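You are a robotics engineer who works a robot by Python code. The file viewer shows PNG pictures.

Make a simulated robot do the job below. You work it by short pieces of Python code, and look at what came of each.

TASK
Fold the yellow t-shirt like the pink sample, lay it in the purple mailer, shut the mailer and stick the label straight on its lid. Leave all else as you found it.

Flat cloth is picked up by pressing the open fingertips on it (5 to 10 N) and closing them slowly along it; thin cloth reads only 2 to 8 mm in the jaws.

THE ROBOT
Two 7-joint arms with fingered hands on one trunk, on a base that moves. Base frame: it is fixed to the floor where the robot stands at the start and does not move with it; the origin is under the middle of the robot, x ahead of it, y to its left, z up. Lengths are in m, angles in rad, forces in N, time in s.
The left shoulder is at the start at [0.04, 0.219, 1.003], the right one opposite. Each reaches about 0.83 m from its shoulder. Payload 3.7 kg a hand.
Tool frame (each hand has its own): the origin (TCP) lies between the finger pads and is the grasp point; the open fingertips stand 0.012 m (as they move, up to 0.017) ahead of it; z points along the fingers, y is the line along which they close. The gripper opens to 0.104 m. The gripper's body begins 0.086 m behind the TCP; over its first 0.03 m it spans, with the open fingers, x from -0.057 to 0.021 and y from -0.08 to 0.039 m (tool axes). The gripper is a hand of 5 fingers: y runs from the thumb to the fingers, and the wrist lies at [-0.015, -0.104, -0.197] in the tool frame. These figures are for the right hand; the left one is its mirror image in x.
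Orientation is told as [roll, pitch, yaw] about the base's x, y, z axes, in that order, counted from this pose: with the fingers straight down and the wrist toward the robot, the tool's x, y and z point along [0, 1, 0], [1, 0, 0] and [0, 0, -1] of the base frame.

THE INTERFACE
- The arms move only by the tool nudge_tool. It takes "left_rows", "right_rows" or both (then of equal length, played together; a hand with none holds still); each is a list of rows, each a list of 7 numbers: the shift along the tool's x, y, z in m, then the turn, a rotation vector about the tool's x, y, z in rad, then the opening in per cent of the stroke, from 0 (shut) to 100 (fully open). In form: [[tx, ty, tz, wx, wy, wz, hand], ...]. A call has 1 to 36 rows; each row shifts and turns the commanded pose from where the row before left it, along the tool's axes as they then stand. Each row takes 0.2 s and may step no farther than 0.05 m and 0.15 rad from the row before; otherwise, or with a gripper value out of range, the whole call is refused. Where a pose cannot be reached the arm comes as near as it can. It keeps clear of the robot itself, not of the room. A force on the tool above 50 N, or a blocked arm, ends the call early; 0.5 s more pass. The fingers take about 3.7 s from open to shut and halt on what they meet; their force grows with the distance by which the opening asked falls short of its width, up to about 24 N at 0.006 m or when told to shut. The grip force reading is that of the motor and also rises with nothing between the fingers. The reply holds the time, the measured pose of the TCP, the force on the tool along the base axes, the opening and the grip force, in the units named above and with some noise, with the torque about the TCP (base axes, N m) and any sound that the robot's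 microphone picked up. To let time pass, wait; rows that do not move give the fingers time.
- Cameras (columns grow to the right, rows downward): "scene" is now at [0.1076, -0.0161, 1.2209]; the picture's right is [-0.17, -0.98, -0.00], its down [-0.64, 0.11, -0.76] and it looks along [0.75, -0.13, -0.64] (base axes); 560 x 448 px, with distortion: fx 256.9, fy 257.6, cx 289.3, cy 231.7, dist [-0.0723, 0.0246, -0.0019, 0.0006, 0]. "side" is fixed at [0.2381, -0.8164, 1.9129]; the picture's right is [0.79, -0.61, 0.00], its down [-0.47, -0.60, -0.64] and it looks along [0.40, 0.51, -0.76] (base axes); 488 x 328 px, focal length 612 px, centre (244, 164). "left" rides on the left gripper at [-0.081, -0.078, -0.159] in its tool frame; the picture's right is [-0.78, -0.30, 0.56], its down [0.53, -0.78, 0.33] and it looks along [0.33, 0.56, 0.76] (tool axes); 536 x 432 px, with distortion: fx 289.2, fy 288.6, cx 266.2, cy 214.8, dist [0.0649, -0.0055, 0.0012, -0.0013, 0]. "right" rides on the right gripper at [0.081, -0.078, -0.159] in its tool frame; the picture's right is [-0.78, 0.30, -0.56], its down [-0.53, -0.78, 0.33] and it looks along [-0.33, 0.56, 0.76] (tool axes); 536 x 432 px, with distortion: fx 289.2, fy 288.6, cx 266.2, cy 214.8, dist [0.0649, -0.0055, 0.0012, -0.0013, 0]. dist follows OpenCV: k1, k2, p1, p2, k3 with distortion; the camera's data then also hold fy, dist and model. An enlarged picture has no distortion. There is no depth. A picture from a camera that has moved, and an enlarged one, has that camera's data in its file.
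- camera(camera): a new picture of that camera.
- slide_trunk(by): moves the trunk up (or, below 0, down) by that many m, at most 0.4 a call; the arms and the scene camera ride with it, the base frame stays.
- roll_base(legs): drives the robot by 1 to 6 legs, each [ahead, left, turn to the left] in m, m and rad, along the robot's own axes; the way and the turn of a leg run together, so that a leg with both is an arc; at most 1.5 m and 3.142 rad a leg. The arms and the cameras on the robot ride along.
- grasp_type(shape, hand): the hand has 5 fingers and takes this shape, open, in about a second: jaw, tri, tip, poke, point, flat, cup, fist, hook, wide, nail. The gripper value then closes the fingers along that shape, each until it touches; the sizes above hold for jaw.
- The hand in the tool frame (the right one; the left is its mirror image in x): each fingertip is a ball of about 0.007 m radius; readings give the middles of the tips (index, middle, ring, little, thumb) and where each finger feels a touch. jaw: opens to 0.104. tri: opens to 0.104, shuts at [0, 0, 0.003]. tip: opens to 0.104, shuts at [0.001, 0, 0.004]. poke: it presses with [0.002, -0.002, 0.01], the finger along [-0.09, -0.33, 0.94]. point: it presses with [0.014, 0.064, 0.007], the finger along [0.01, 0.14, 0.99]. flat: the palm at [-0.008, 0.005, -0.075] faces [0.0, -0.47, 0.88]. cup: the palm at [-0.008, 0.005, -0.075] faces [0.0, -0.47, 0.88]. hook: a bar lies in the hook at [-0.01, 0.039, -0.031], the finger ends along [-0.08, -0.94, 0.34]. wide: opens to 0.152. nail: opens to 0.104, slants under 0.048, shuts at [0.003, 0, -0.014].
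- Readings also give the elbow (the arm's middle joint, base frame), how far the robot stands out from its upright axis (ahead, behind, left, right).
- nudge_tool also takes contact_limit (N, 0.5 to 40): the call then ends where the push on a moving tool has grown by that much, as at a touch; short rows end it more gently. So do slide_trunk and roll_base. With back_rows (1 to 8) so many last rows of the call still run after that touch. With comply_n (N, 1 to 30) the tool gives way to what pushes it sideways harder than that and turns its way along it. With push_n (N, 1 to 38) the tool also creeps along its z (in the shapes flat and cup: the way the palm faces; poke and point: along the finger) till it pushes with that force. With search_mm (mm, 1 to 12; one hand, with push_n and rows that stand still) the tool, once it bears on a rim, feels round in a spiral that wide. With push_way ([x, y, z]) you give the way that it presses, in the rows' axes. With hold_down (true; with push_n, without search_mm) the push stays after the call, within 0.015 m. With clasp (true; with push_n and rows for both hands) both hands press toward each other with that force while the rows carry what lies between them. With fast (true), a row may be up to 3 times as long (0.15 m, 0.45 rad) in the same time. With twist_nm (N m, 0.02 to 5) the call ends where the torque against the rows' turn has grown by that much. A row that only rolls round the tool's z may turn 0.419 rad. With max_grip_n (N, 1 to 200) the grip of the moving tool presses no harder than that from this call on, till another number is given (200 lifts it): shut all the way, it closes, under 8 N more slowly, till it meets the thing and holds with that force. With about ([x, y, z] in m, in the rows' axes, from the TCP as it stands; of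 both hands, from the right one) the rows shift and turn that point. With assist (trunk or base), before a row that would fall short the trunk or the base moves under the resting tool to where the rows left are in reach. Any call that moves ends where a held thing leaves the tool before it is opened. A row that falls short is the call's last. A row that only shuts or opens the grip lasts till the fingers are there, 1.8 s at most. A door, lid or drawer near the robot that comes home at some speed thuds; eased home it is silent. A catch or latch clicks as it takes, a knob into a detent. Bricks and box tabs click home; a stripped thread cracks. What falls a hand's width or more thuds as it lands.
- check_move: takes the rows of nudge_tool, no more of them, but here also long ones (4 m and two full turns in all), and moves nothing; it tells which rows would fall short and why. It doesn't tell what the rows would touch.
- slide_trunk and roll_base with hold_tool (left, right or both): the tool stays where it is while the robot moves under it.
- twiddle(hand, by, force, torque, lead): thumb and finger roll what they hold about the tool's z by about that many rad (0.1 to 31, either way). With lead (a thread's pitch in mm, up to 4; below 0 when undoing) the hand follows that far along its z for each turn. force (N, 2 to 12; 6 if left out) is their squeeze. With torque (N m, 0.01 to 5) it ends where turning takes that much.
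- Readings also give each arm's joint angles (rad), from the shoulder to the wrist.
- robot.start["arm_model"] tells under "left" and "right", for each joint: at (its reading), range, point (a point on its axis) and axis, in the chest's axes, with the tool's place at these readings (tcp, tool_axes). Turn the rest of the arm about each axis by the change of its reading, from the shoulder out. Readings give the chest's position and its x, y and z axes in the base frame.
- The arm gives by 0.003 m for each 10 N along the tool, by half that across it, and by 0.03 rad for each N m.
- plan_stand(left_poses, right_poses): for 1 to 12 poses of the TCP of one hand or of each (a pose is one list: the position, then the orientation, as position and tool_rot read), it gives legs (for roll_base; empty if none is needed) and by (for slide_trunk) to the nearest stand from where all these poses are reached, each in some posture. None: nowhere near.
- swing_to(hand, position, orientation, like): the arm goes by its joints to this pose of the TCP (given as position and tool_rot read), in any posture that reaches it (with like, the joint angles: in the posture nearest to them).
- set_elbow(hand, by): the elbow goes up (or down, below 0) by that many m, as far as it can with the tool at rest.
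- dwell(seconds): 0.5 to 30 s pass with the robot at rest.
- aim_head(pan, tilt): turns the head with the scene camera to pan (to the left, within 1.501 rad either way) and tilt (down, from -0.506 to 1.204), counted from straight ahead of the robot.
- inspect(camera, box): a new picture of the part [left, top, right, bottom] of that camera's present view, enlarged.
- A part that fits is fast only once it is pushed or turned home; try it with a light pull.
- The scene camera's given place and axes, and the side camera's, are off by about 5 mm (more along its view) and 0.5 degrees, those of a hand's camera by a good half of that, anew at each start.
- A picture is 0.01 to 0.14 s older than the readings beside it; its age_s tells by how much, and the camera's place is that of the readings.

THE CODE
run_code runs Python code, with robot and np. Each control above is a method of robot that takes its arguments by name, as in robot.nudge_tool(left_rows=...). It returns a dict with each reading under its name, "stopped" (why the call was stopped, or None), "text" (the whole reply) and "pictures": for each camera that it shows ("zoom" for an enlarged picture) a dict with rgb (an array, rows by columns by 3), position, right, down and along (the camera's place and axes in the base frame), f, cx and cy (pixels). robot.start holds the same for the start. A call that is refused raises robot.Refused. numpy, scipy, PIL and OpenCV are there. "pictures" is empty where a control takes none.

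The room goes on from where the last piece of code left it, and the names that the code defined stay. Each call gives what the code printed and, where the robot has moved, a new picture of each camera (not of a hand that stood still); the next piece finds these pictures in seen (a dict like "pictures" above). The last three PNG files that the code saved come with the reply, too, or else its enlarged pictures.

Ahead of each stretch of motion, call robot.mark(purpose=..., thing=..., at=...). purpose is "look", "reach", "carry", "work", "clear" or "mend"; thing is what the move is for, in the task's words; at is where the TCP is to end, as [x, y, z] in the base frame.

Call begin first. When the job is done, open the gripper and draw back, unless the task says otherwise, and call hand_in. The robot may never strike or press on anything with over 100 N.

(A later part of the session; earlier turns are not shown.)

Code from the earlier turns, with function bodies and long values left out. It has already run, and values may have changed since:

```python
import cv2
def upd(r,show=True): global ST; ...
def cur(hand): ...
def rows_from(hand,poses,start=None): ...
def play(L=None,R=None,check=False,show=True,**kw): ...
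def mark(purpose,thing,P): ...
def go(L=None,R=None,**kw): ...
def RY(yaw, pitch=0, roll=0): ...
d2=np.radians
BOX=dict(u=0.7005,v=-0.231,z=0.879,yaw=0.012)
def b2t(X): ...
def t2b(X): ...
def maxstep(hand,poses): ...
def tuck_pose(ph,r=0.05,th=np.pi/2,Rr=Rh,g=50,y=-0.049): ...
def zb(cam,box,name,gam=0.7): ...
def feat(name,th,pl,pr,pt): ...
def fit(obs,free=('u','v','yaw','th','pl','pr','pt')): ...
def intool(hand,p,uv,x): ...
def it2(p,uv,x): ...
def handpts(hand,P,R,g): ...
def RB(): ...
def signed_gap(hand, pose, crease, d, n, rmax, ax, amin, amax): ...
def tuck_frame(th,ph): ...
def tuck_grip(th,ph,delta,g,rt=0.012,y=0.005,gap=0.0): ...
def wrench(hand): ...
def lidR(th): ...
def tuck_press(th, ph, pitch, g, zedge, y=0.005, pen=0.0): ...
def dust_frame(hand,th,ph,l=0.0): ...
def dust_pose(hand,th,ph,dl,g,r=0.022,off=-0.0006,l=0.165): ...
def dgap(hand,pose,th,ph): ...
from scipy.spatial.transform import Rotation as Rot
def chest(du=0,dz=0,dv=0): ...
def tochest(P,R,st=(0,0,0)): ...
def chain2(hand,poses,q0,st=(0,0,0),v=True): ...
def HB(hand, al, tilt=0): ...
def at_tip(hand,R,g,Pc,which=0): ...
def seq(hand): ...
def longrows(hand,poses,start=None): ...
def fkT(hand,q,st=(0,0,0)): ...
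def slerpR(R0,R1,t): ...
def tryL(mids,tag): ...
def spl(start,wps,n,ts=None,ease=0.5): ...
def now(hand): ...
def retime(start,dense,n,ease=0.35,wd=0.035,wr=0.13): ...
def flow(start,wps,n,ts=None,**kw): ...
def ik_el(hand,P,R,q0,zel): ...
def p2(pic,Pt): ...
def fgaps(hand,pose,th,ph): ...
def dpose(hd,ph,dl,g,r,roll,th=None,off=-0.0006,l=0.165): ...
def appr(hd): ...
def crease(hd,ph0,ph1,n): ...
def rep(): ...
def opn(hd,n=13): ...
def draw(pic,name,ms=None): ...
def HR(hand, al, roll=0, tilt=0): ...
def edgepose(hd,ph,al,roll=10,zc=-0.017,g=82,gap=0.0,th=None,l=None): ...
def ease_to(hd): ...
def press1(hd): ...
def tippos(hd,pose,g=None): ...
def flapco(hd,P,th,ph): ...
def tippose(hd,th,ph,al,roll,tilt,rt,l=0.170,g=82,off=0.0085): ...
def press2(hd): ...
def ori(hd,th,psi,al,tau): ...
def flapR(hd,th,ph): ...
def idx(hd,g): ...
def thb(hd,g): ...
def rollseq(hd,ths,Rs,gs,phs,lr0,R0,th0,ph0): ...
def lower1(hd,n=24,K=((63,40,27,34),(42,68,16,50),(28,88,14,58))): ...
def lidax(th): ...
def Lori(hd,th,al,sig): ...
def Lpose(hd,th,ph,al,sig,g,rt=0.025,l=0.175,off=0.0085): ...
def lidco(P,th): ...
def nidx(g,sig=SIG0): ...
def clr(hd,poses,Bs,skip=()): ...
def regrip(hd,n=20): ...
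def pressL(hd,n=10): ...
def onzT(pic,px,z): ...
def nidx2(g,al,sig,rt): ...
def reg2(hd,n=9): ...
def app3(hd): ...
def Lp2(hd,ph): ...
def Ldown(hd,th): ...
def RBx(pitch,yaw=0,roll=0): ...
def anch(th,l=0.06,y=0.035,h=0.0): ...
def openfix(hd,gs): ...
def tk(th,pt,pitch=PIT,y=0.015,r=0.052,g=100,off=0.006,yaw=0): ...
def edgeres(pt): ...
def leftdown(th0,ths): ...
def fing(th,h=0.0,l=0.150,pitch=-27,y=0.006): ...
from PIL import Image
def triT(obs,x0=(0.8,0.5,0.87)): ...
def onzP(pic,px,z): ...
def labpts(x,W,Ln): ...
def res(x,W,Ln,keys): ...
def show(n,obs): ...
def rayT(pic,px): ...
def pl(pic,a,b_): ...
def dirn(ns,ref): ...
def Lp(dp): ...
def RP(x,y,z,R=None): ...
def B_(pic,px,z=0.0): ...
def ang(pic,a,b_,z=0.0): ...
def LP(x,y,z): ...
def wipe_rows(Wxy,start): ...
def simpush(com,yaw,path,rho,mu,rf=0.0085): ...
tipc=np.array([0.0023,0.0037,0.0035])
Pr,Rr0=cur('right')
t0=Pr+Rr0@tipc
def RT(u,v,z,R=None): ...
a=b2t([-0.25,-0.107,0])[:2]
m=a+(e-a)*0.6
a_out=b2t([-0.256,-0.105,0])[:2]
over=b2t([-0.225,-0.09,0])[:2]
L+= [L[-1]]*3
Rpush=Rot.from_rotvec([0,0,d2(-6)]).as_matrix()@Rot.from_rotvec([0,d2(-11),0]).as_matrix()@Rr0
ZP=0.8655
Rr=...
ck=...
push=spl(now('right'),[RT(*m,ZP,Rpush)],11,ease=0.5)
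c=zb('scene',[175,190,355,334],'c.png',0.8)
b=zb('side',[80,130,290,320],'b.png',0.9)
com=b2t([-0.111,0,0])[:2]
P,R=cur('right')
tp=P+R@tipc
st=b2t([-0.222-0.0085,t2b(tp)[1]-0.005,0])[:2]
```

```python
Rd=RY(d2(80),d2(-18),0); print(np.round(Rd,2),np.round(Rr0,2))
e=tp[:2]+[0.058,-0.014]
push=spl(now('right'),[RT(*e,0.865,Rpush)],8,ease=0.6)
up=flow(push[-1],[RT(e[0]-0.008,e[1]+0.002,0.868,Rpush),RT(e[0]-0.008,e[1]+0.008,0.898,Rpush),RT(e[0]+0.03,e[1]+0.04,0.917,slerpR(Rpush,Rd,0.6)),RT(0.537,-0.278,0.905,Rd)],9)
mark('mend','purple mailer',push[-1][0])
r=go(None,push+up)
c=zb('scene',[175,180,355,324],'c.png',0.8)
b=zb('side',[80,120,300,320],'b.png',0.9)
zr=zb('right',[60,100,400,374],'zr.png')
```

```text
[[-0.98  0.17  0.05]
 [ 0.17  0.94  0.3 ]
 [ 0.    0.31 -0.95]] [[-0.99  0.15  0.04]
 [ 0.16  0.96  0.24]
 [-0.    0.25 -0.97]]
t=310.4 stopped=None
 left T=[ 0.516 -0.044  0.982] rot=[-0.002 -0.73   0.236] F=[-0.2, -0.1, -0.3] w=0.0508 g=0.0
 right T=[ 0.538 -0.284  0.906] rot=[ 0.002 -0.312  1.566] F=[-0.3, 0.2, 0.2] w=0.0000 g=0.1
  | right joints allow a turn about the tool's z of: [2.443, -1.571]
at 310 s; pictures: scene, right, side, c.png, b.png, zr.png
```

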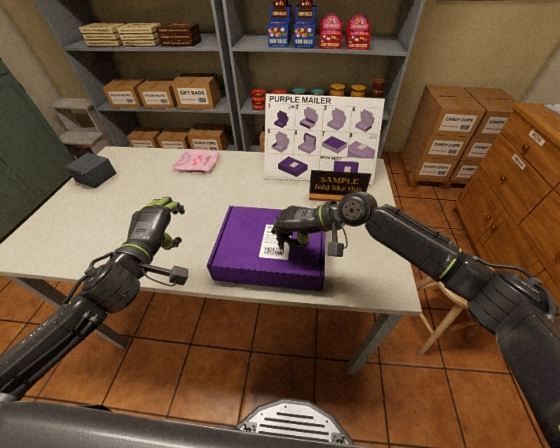

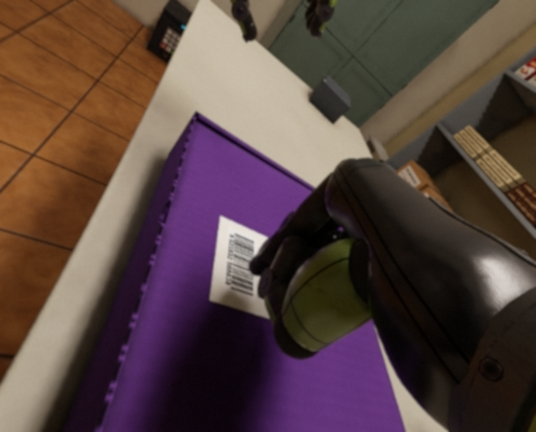

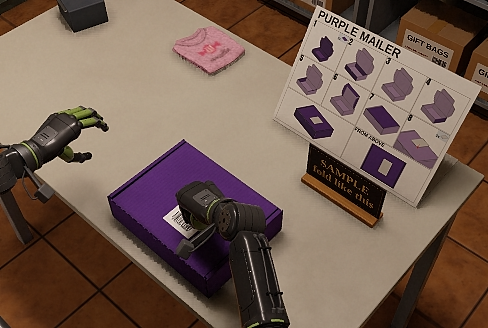

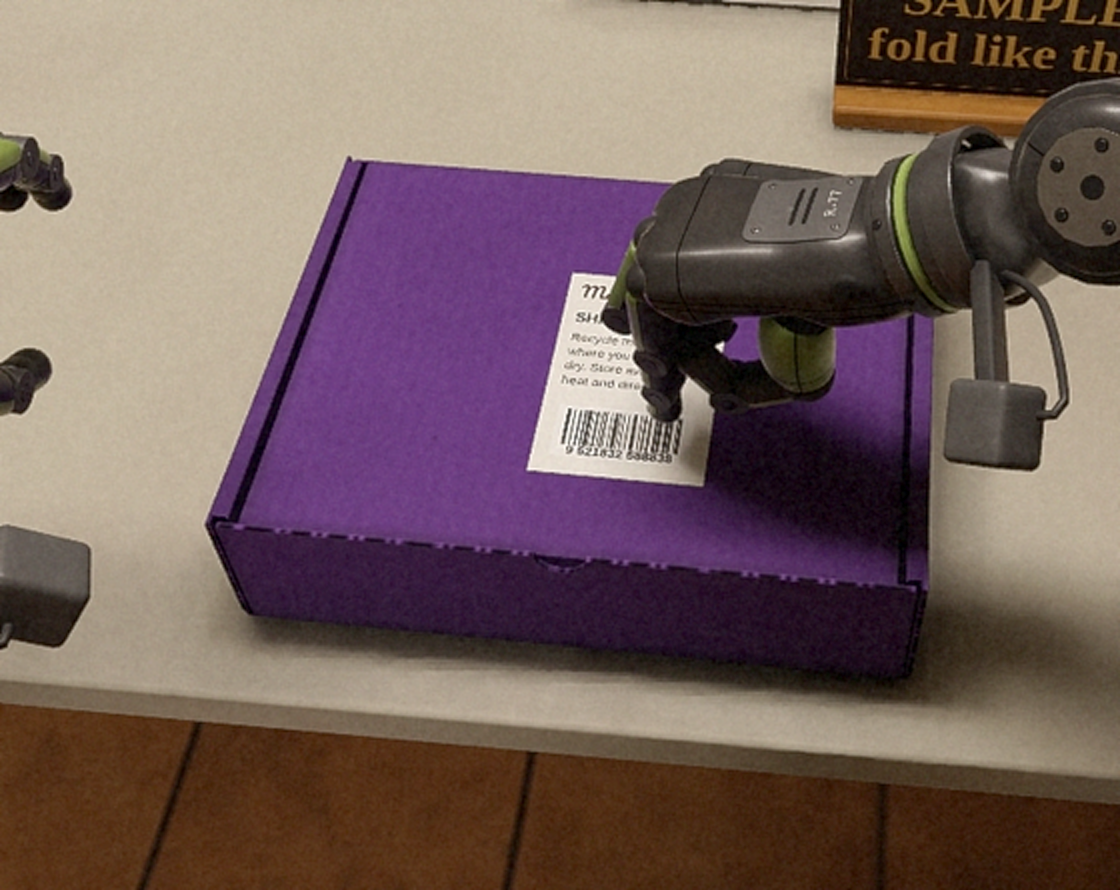

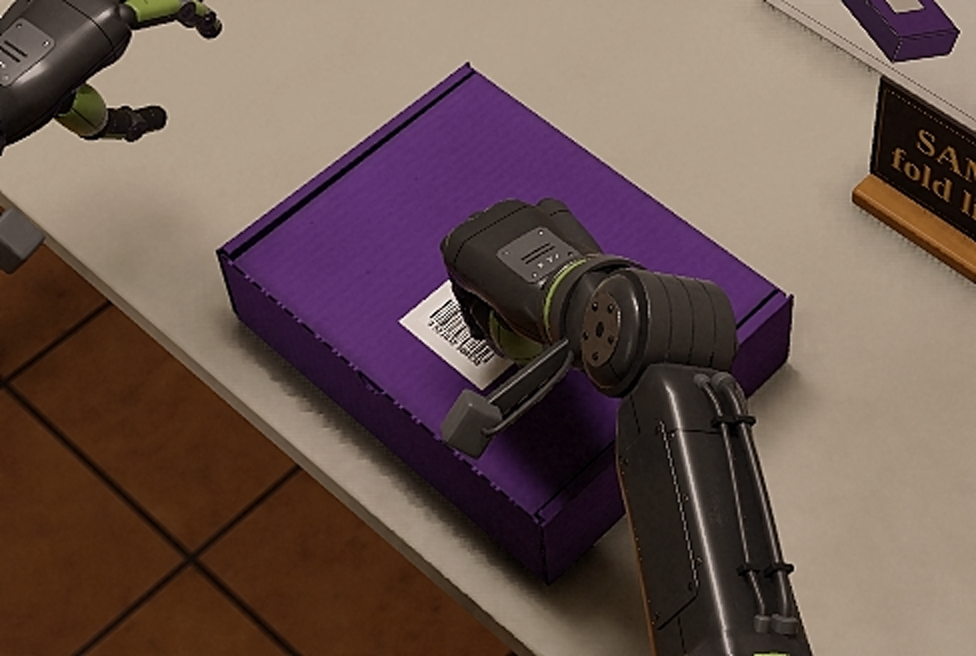

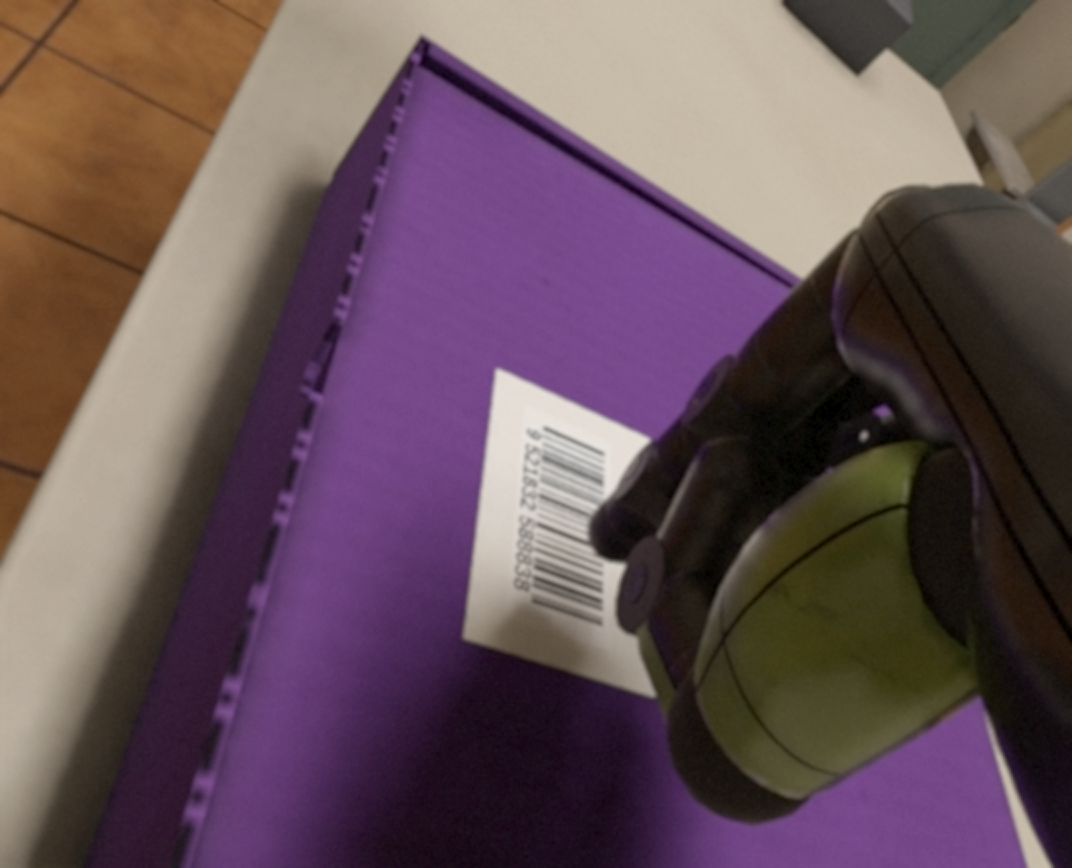

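```python
fit([(c,'BLt',(348,157)),(c,'FLt',(207,522)),(c,'FRt',(924,588)),(c,'FRb',(910,678)),(b,'BLt',(467,62)),(b,'BRt',(794,296)),(b,'FLt',(217,251)),(b,'FRt',(542,521))],free=('u','v','yaw'))
print('centre',b2t([-0.111,0,0]))
print('scene',[np.round(B_(c,px,0.001)[:2],4) for px in ((572,273),(527,470),(703,486))])
NLh,NRh=B_(zr,(497,368),0.0),B_(zr,(463,639),0.0); print('hand',NLh,NRh,B_(zr,(421,38)))
P,R=cur('right'); print(t2b(P+R@tipc))
```

```text
u 0.7029 v -0.2534 yaw -0.5 | th 0.0 pl 90.0 pr 90.0 pt 90.0 {'BLt0': 1.6, 'FLt1': 2.3, 'FRt2': 1.8, 'FRb3': 1.2, 'BLt4': 1.7, 'BRt5': 2.8, 'FLt6': 2.9, 'FRt7': 0.8}
centre [ 0.592 -0.252  0.879]
scene [array([-0.068,  0.021]), array([-0.183,  0.022]), array([-0.183, -0.053])]
hand [-0.184  0.026  0.   ] [-0.185 -0.049  0.   ] [-0.227  0.153  0.   ]
[-0.166 -0.027  0.025]
at 310 s; pictures: none, as the robot has not moved
```

```python
def TP(x,y,z): return (b2t([x,y,z+0.007])-Rd@tipc,Rd,100.)
def dab(x,y,first=False,F=7):
    mark('work','label',TP(x,y,0)[0])
    if first: ps=spl(now('right'),[TP(x,y,0.005)],2,ease=0.3)
    else:
        P,R=cur('right'); q=t2b(P+R@tipc)
        ps=spl(now('right'),[TP(q[0],q[1],0.007),TP((q[0]+x)/2,(q[1]+y)/2,0.012),TP(x,y,0.006)],5,ts=[0.25,0.6,1],ease=0.1)
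    play(None,ps,show=False)
    way=[float(v) for v in cur('right')[1].T@np.array([0,0,-1.])]
    r=robot.nudge_tool(right_rows=[[0,0,0,0,0,0,100]]*7,push_n=F,push_way=way); upd(r,False)
    P,R=cur('right'); print(r['stopped'],r['right_wrist_force'],[l for l in r['text'].split('\n') if l.startswith('right_touch')],np.round(t2b(P+R@tipc),4),r['right_fingertips'][0])
    return r
r=dab(-0.166,-0.029,first=True)
r=dab(-0.166,0.006)
c=zb('scene',[175,180,355,324],'c.png',0.8)
```

```text
None [-0.7, -0.7, 7.2] ['right_touch: [[0.0056, 0.0029, 0.0117], -, -, -, -]'] [-0.166 -0.029  0.003] [0.0023, -0.0002, 0.0032]
None [-1.7, -1.3, 7.3] ['right_touch: [[0.0048, 0.003, 0.0111], -, -, -, -]'] [-0.167  0.007  0.004] [0.0025, -0.0009, 0.0032]
at 316 s; pictures: scene, right, side, c.png
```

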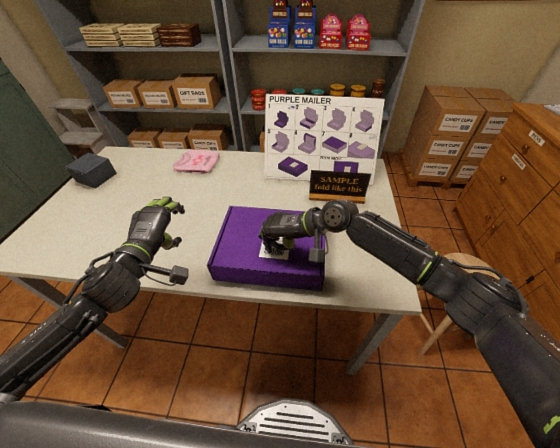

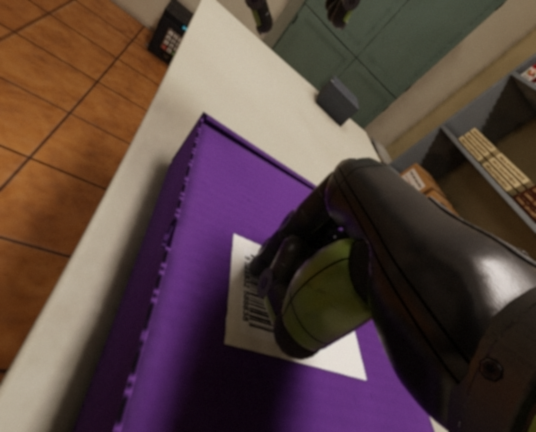

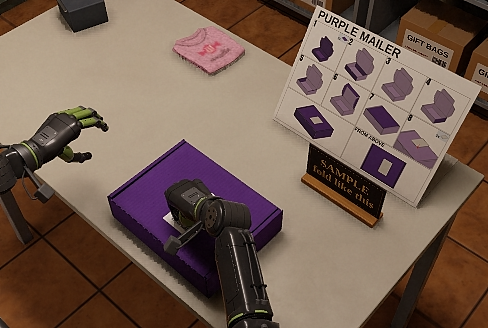

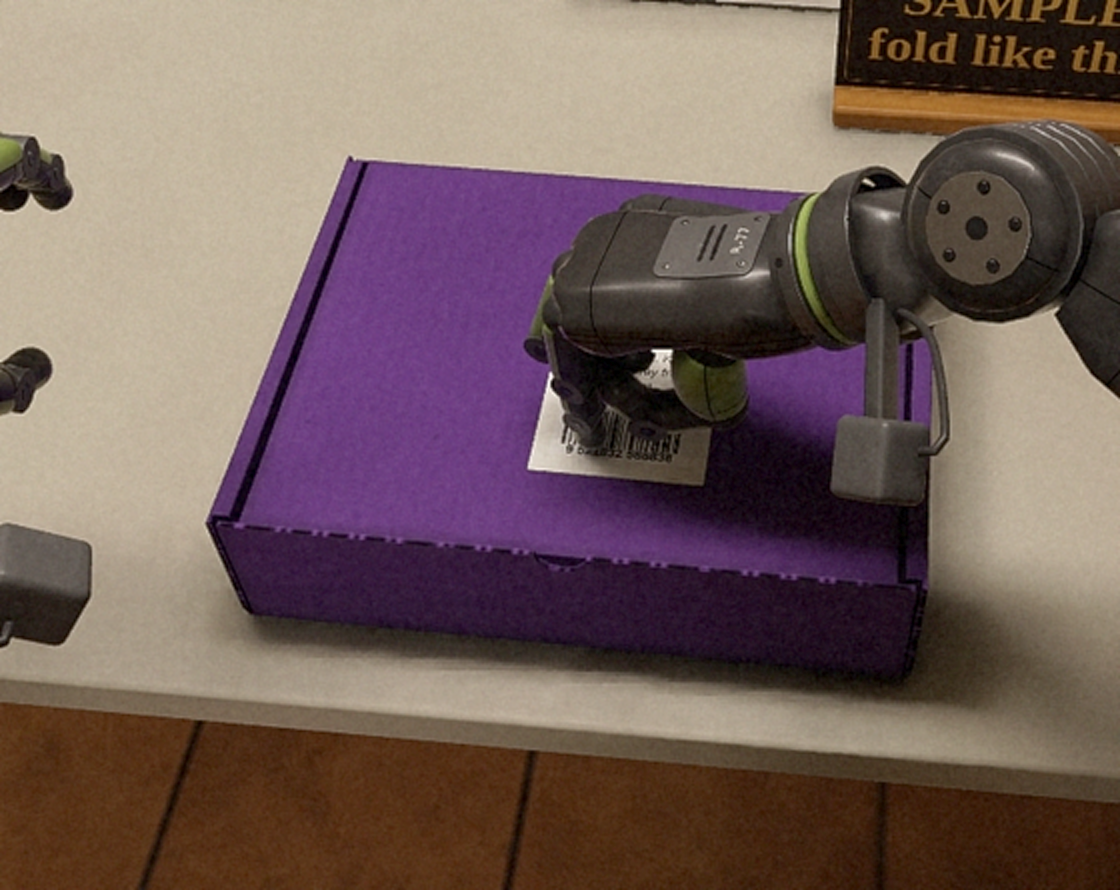

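```python
spots=[(-0.127,0.006),(-0.127,-0.029),(-0.089,-0.029),(-0.089,0.006)]
ck=robot.check_move(right_rows=rows_from('right',[TP(x,y,-0.003) for x,y in spots]))['text'].split('\n')[0]; print(ck)
if 'every row' in ck:
    for x,y in spots: r=dab(x,y)
c=zb('scene',[175,180,355,324],'c.png',0.8)
```

```text
every row is in reach
None [0.5, -1.4, 8.6] ['right_touch: [[0.0052, 0.0028, 0.0105], -, -, -, -]'] [-0.127  0.006  0.004] [0.0025, 0.0, 0.0025]
None [-0.3, -0.9, 7.1] ['right_touch: [[0.0047, 0.0026, 0.011], -, -, -, -]'] [-0.127 -0.029  0.004] [0.003, -0.0007, 0.0038]
None [-2.3, -0.4, 7.0] ['right_touch: [[0.0051, 0.0041, 0.0115], -, -, -, -]'] [-0.089 -0.028  0.005] [0.002, -0.0003, 0.0035]
None [-0.2, -0.5, 6.8] ['right_touch: [[0.0045, 0.0036, 0.0112], -, -, -, -]'] [-0.089  0.005  0.005] [0.0018, 0.001, 0.003]
at 328 s; pictures: scene, right, side, c.png
```

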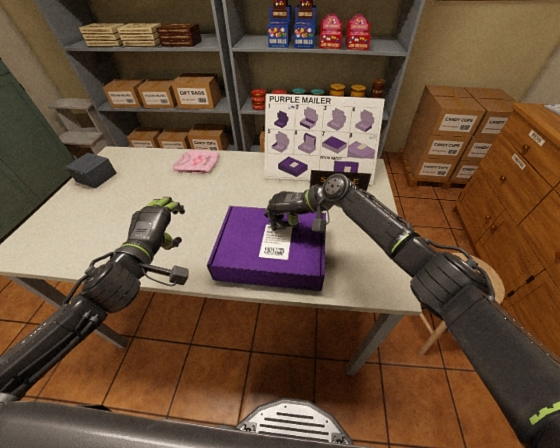

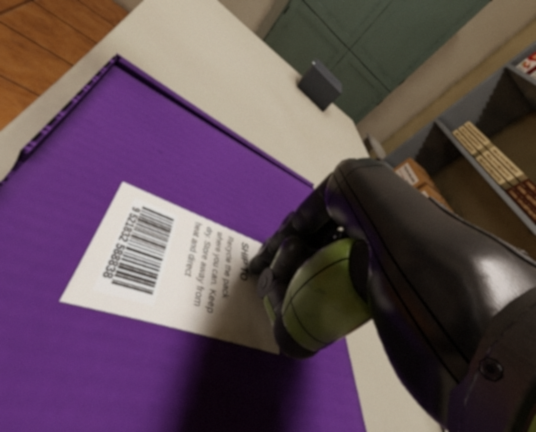

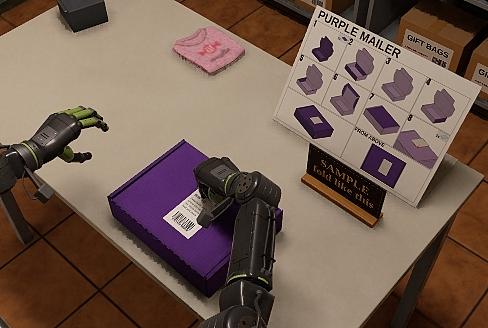

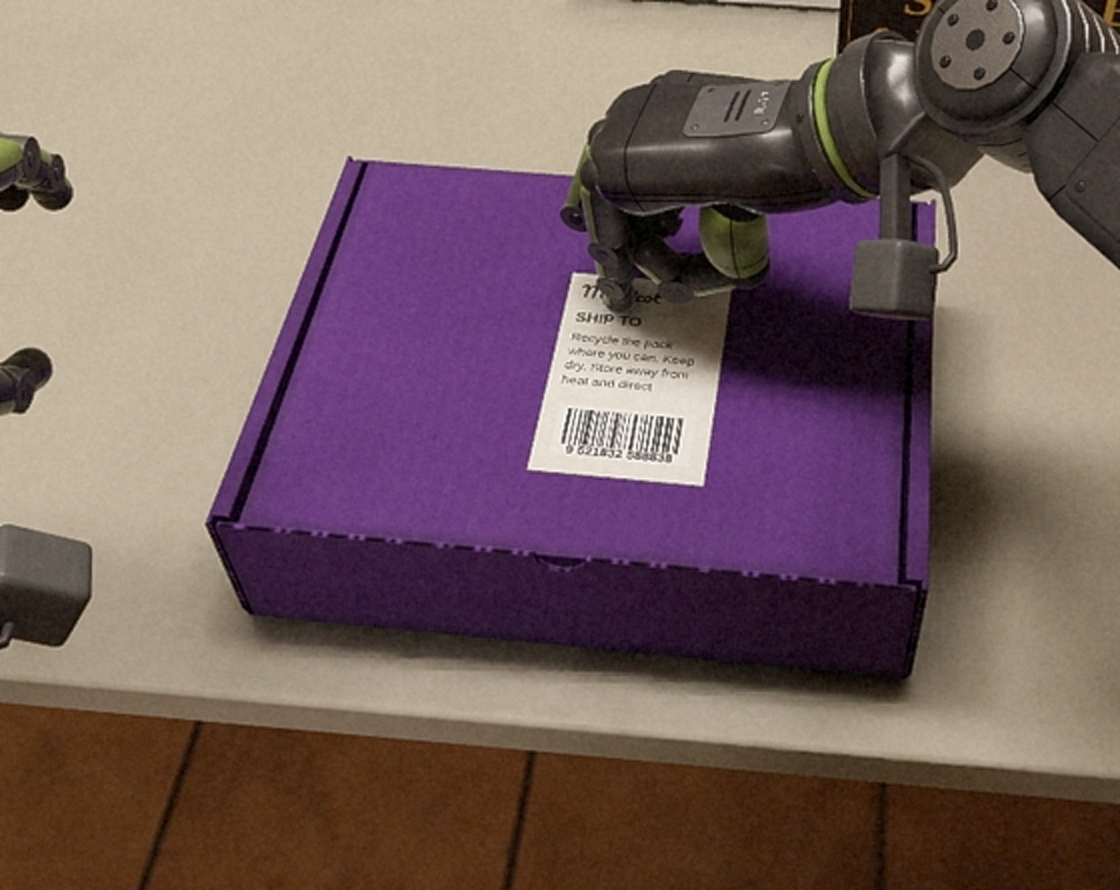

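```python
Pr,Rr1,_=now('right'); Pl,Rl,_=now('left')
Rend=(np.array([0.50,-0.48,1.03]),RY(d2(55),d2(-25),0),100.)
Lend=(np.array([0.50,0.0,1.04]),Rl,100.)
Rr=flow(now('right'),[(Pr+[0,0,0.03],Rr1,100.),(Pr+[-0.04,-0.07,0.10],slerpR(Rr1,Rend[1],0.4),100.),Rend],11)
L=spl(now('left'),[Lend],11)
mark('clear','purple mailer',Rend[0])
r=go(L,Rr)
if r is not None:
    r=robot.grasp_type(shape='jaw',hand='right'); upd(r)
c=zb('scene',[190,190,345,314],'c.png',0.8)
b=zb('side',[90,125,300,310],'b.png',0.8)
zr=zb('right',[0,0,536,432],'zr.png')
```

```text
t=331.1 stopped=None
 left T=[ 0.501 -0.002  1.04 ] rot=[-0.002 -0.73   0.234] F=[-0.1, -0.1, -0.2] w=0.0970 g=0.0
 right T=[ 0.5   -0.48   1.027] rot=[-0.005 -0.428  1.136] F=[0.0, 0.4, 0.0] w=0.0000 g=0.0
  | left joints allow a turn about the tool's z of: [0.524, -2.094] | right joints allow a turn about the tool's z of: [2.618, -3.142]
t=332.2 stopped=None
 left T=[ 0.501 -0.002  1.04 ] rot=[-0.002 -0.73   0.236] F=[-0.1, 0.0, -0.2] w=0.0970 g=0.2
 right T=[ 0.5   -0.48   1.027] rot=[-0.005 -0.426  1.138] F=[-0.1, 0.4, 0.2] w=0.0931 g=0.1
at 334 s; pictures: scene, right, left, side, c.png, b.png, zr.png
```

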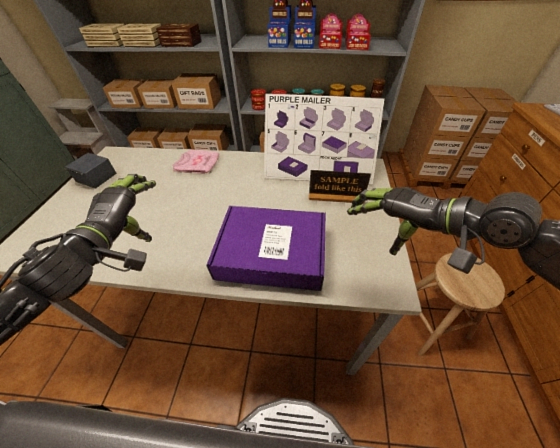

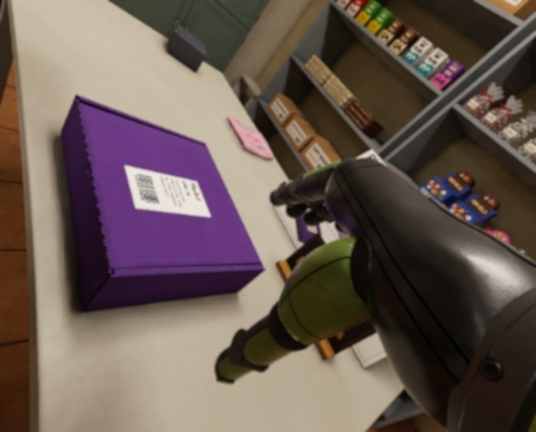

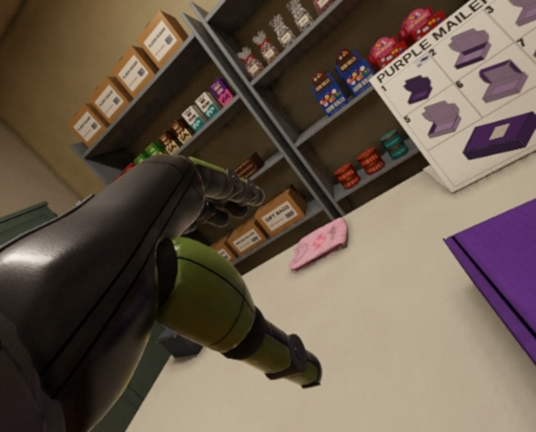

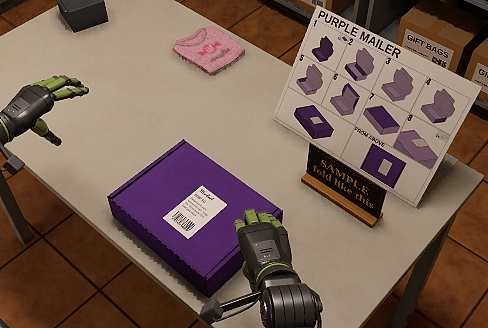

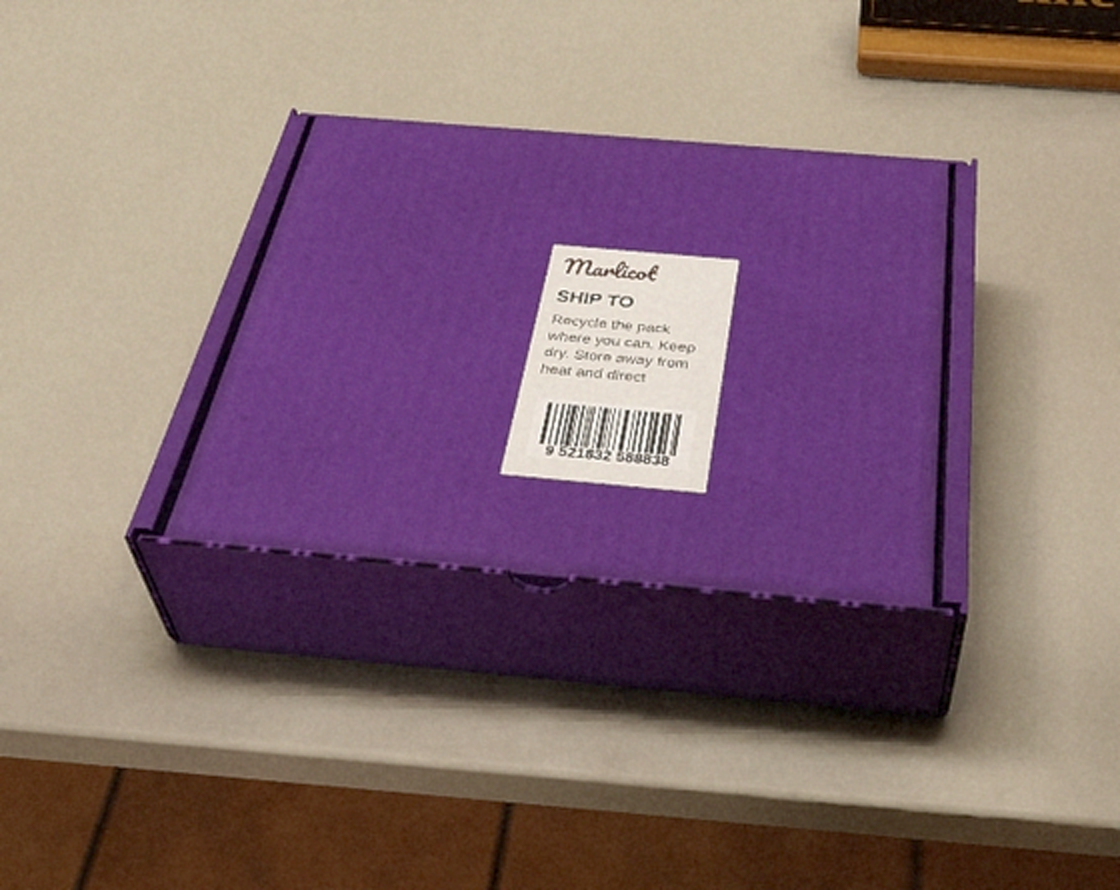

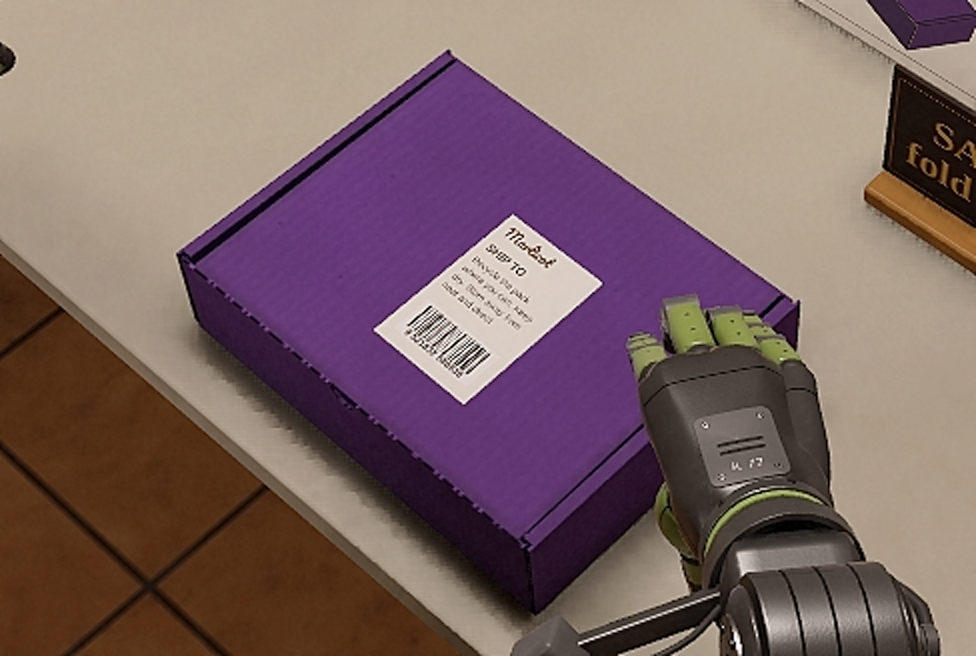

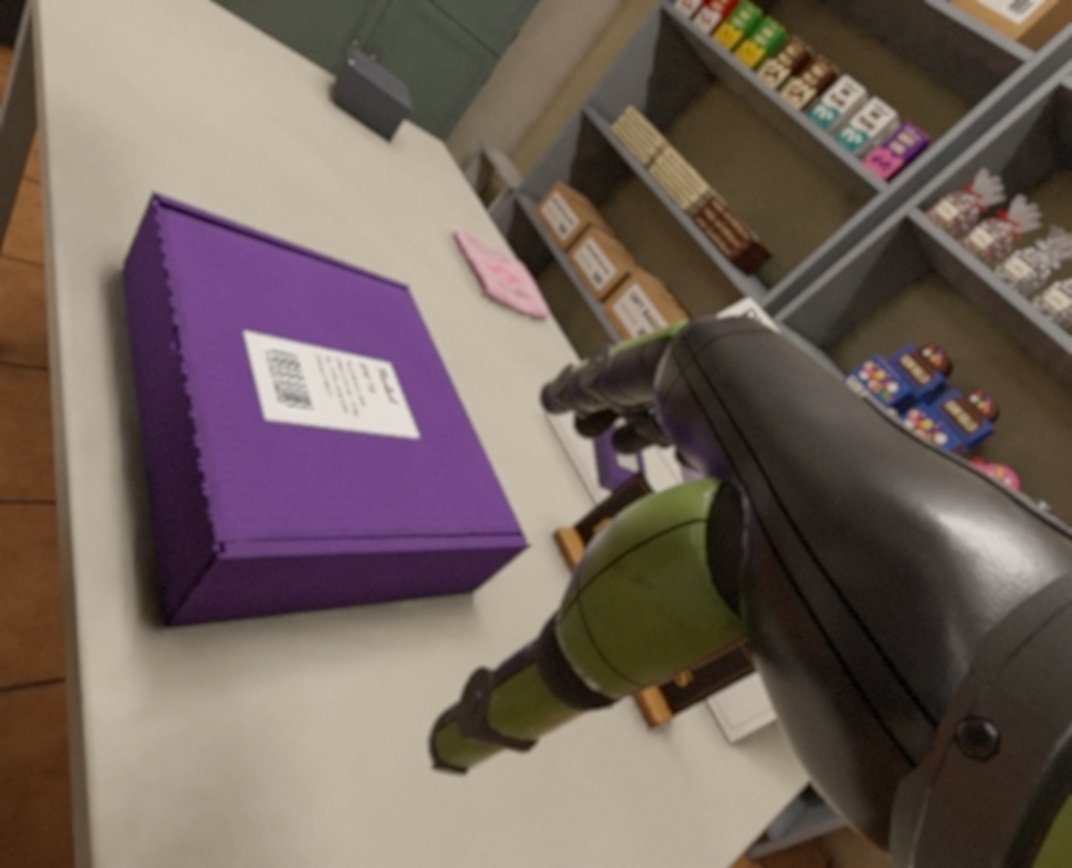

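```python
H=cv2.getPerspectiveTransform(np.float32([(293,110),(976,160),(966,612),(127,536)]),np.float32([(0,0.148),(0,-0.148),(-0.222,-0.148),(-0.222,0.148)]))
Q=cv2.perspectiveTransform(np.float32([[(553,244),(740,259),(705,493),(500,474)]]),H)[0]; print(np.round(Q,4),Q.mean(0))
for i in range(4):
    d=Q[(i+1)%4]-Q[i]; print(round(float((np.degrees(np.arctan2(d[1],d[0]))+45)%90-45),2))
a0=robot.start['pictures']['side']['rgb']; a1=robot.camera(camera='side')['pictures']['side']['rgb']
Image.fromarray(np.vstack([cv2.resize(x,None,fx=2,fy=2,interpolation=cv2.INTER_CUBIC) for x in (a0,a1)])).save('cmp.png')
z=zb('right',[40,80,290,320],'z.png',0.6)
```

```text
[[-0.067  0.022]
 [-0.067 -0.054]
 [-0.182 -0.053]
 [-0.182  0.022]] [-0.124 -0.016]
-0.19
-0.47
-0.4
0.11
at 337 s; pictures: cmp.png, z.png
```

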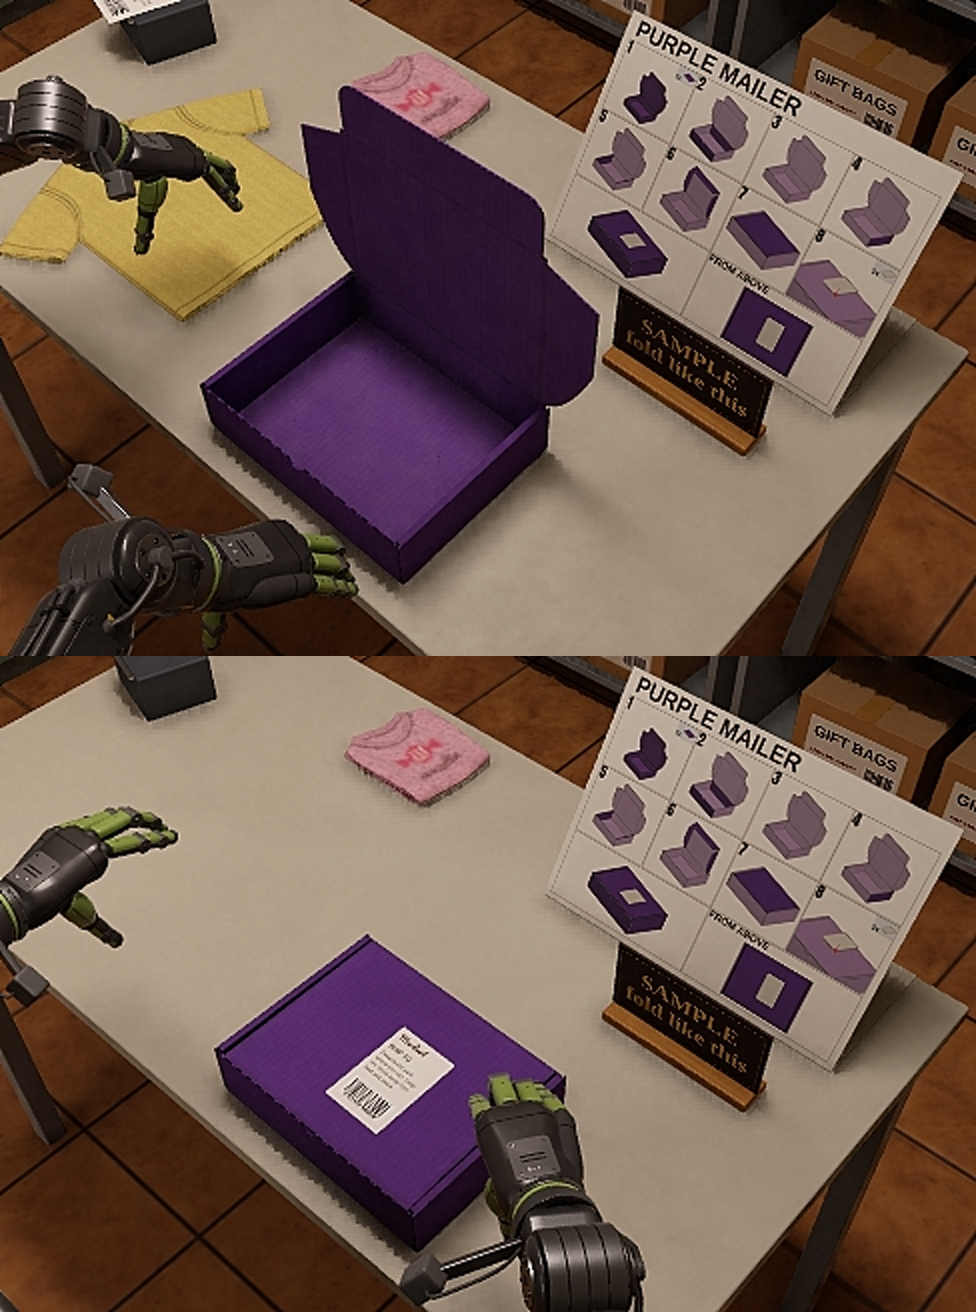

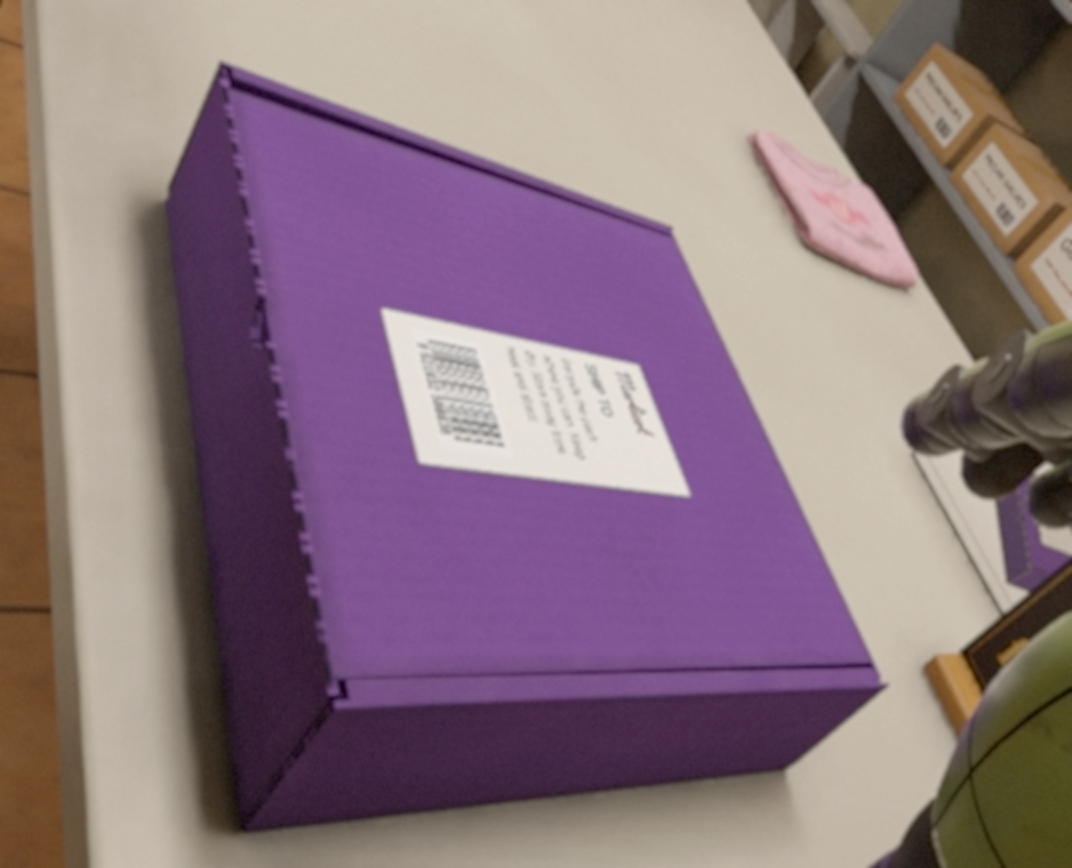

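Request:
hand_in()

```text
Handed in.
```

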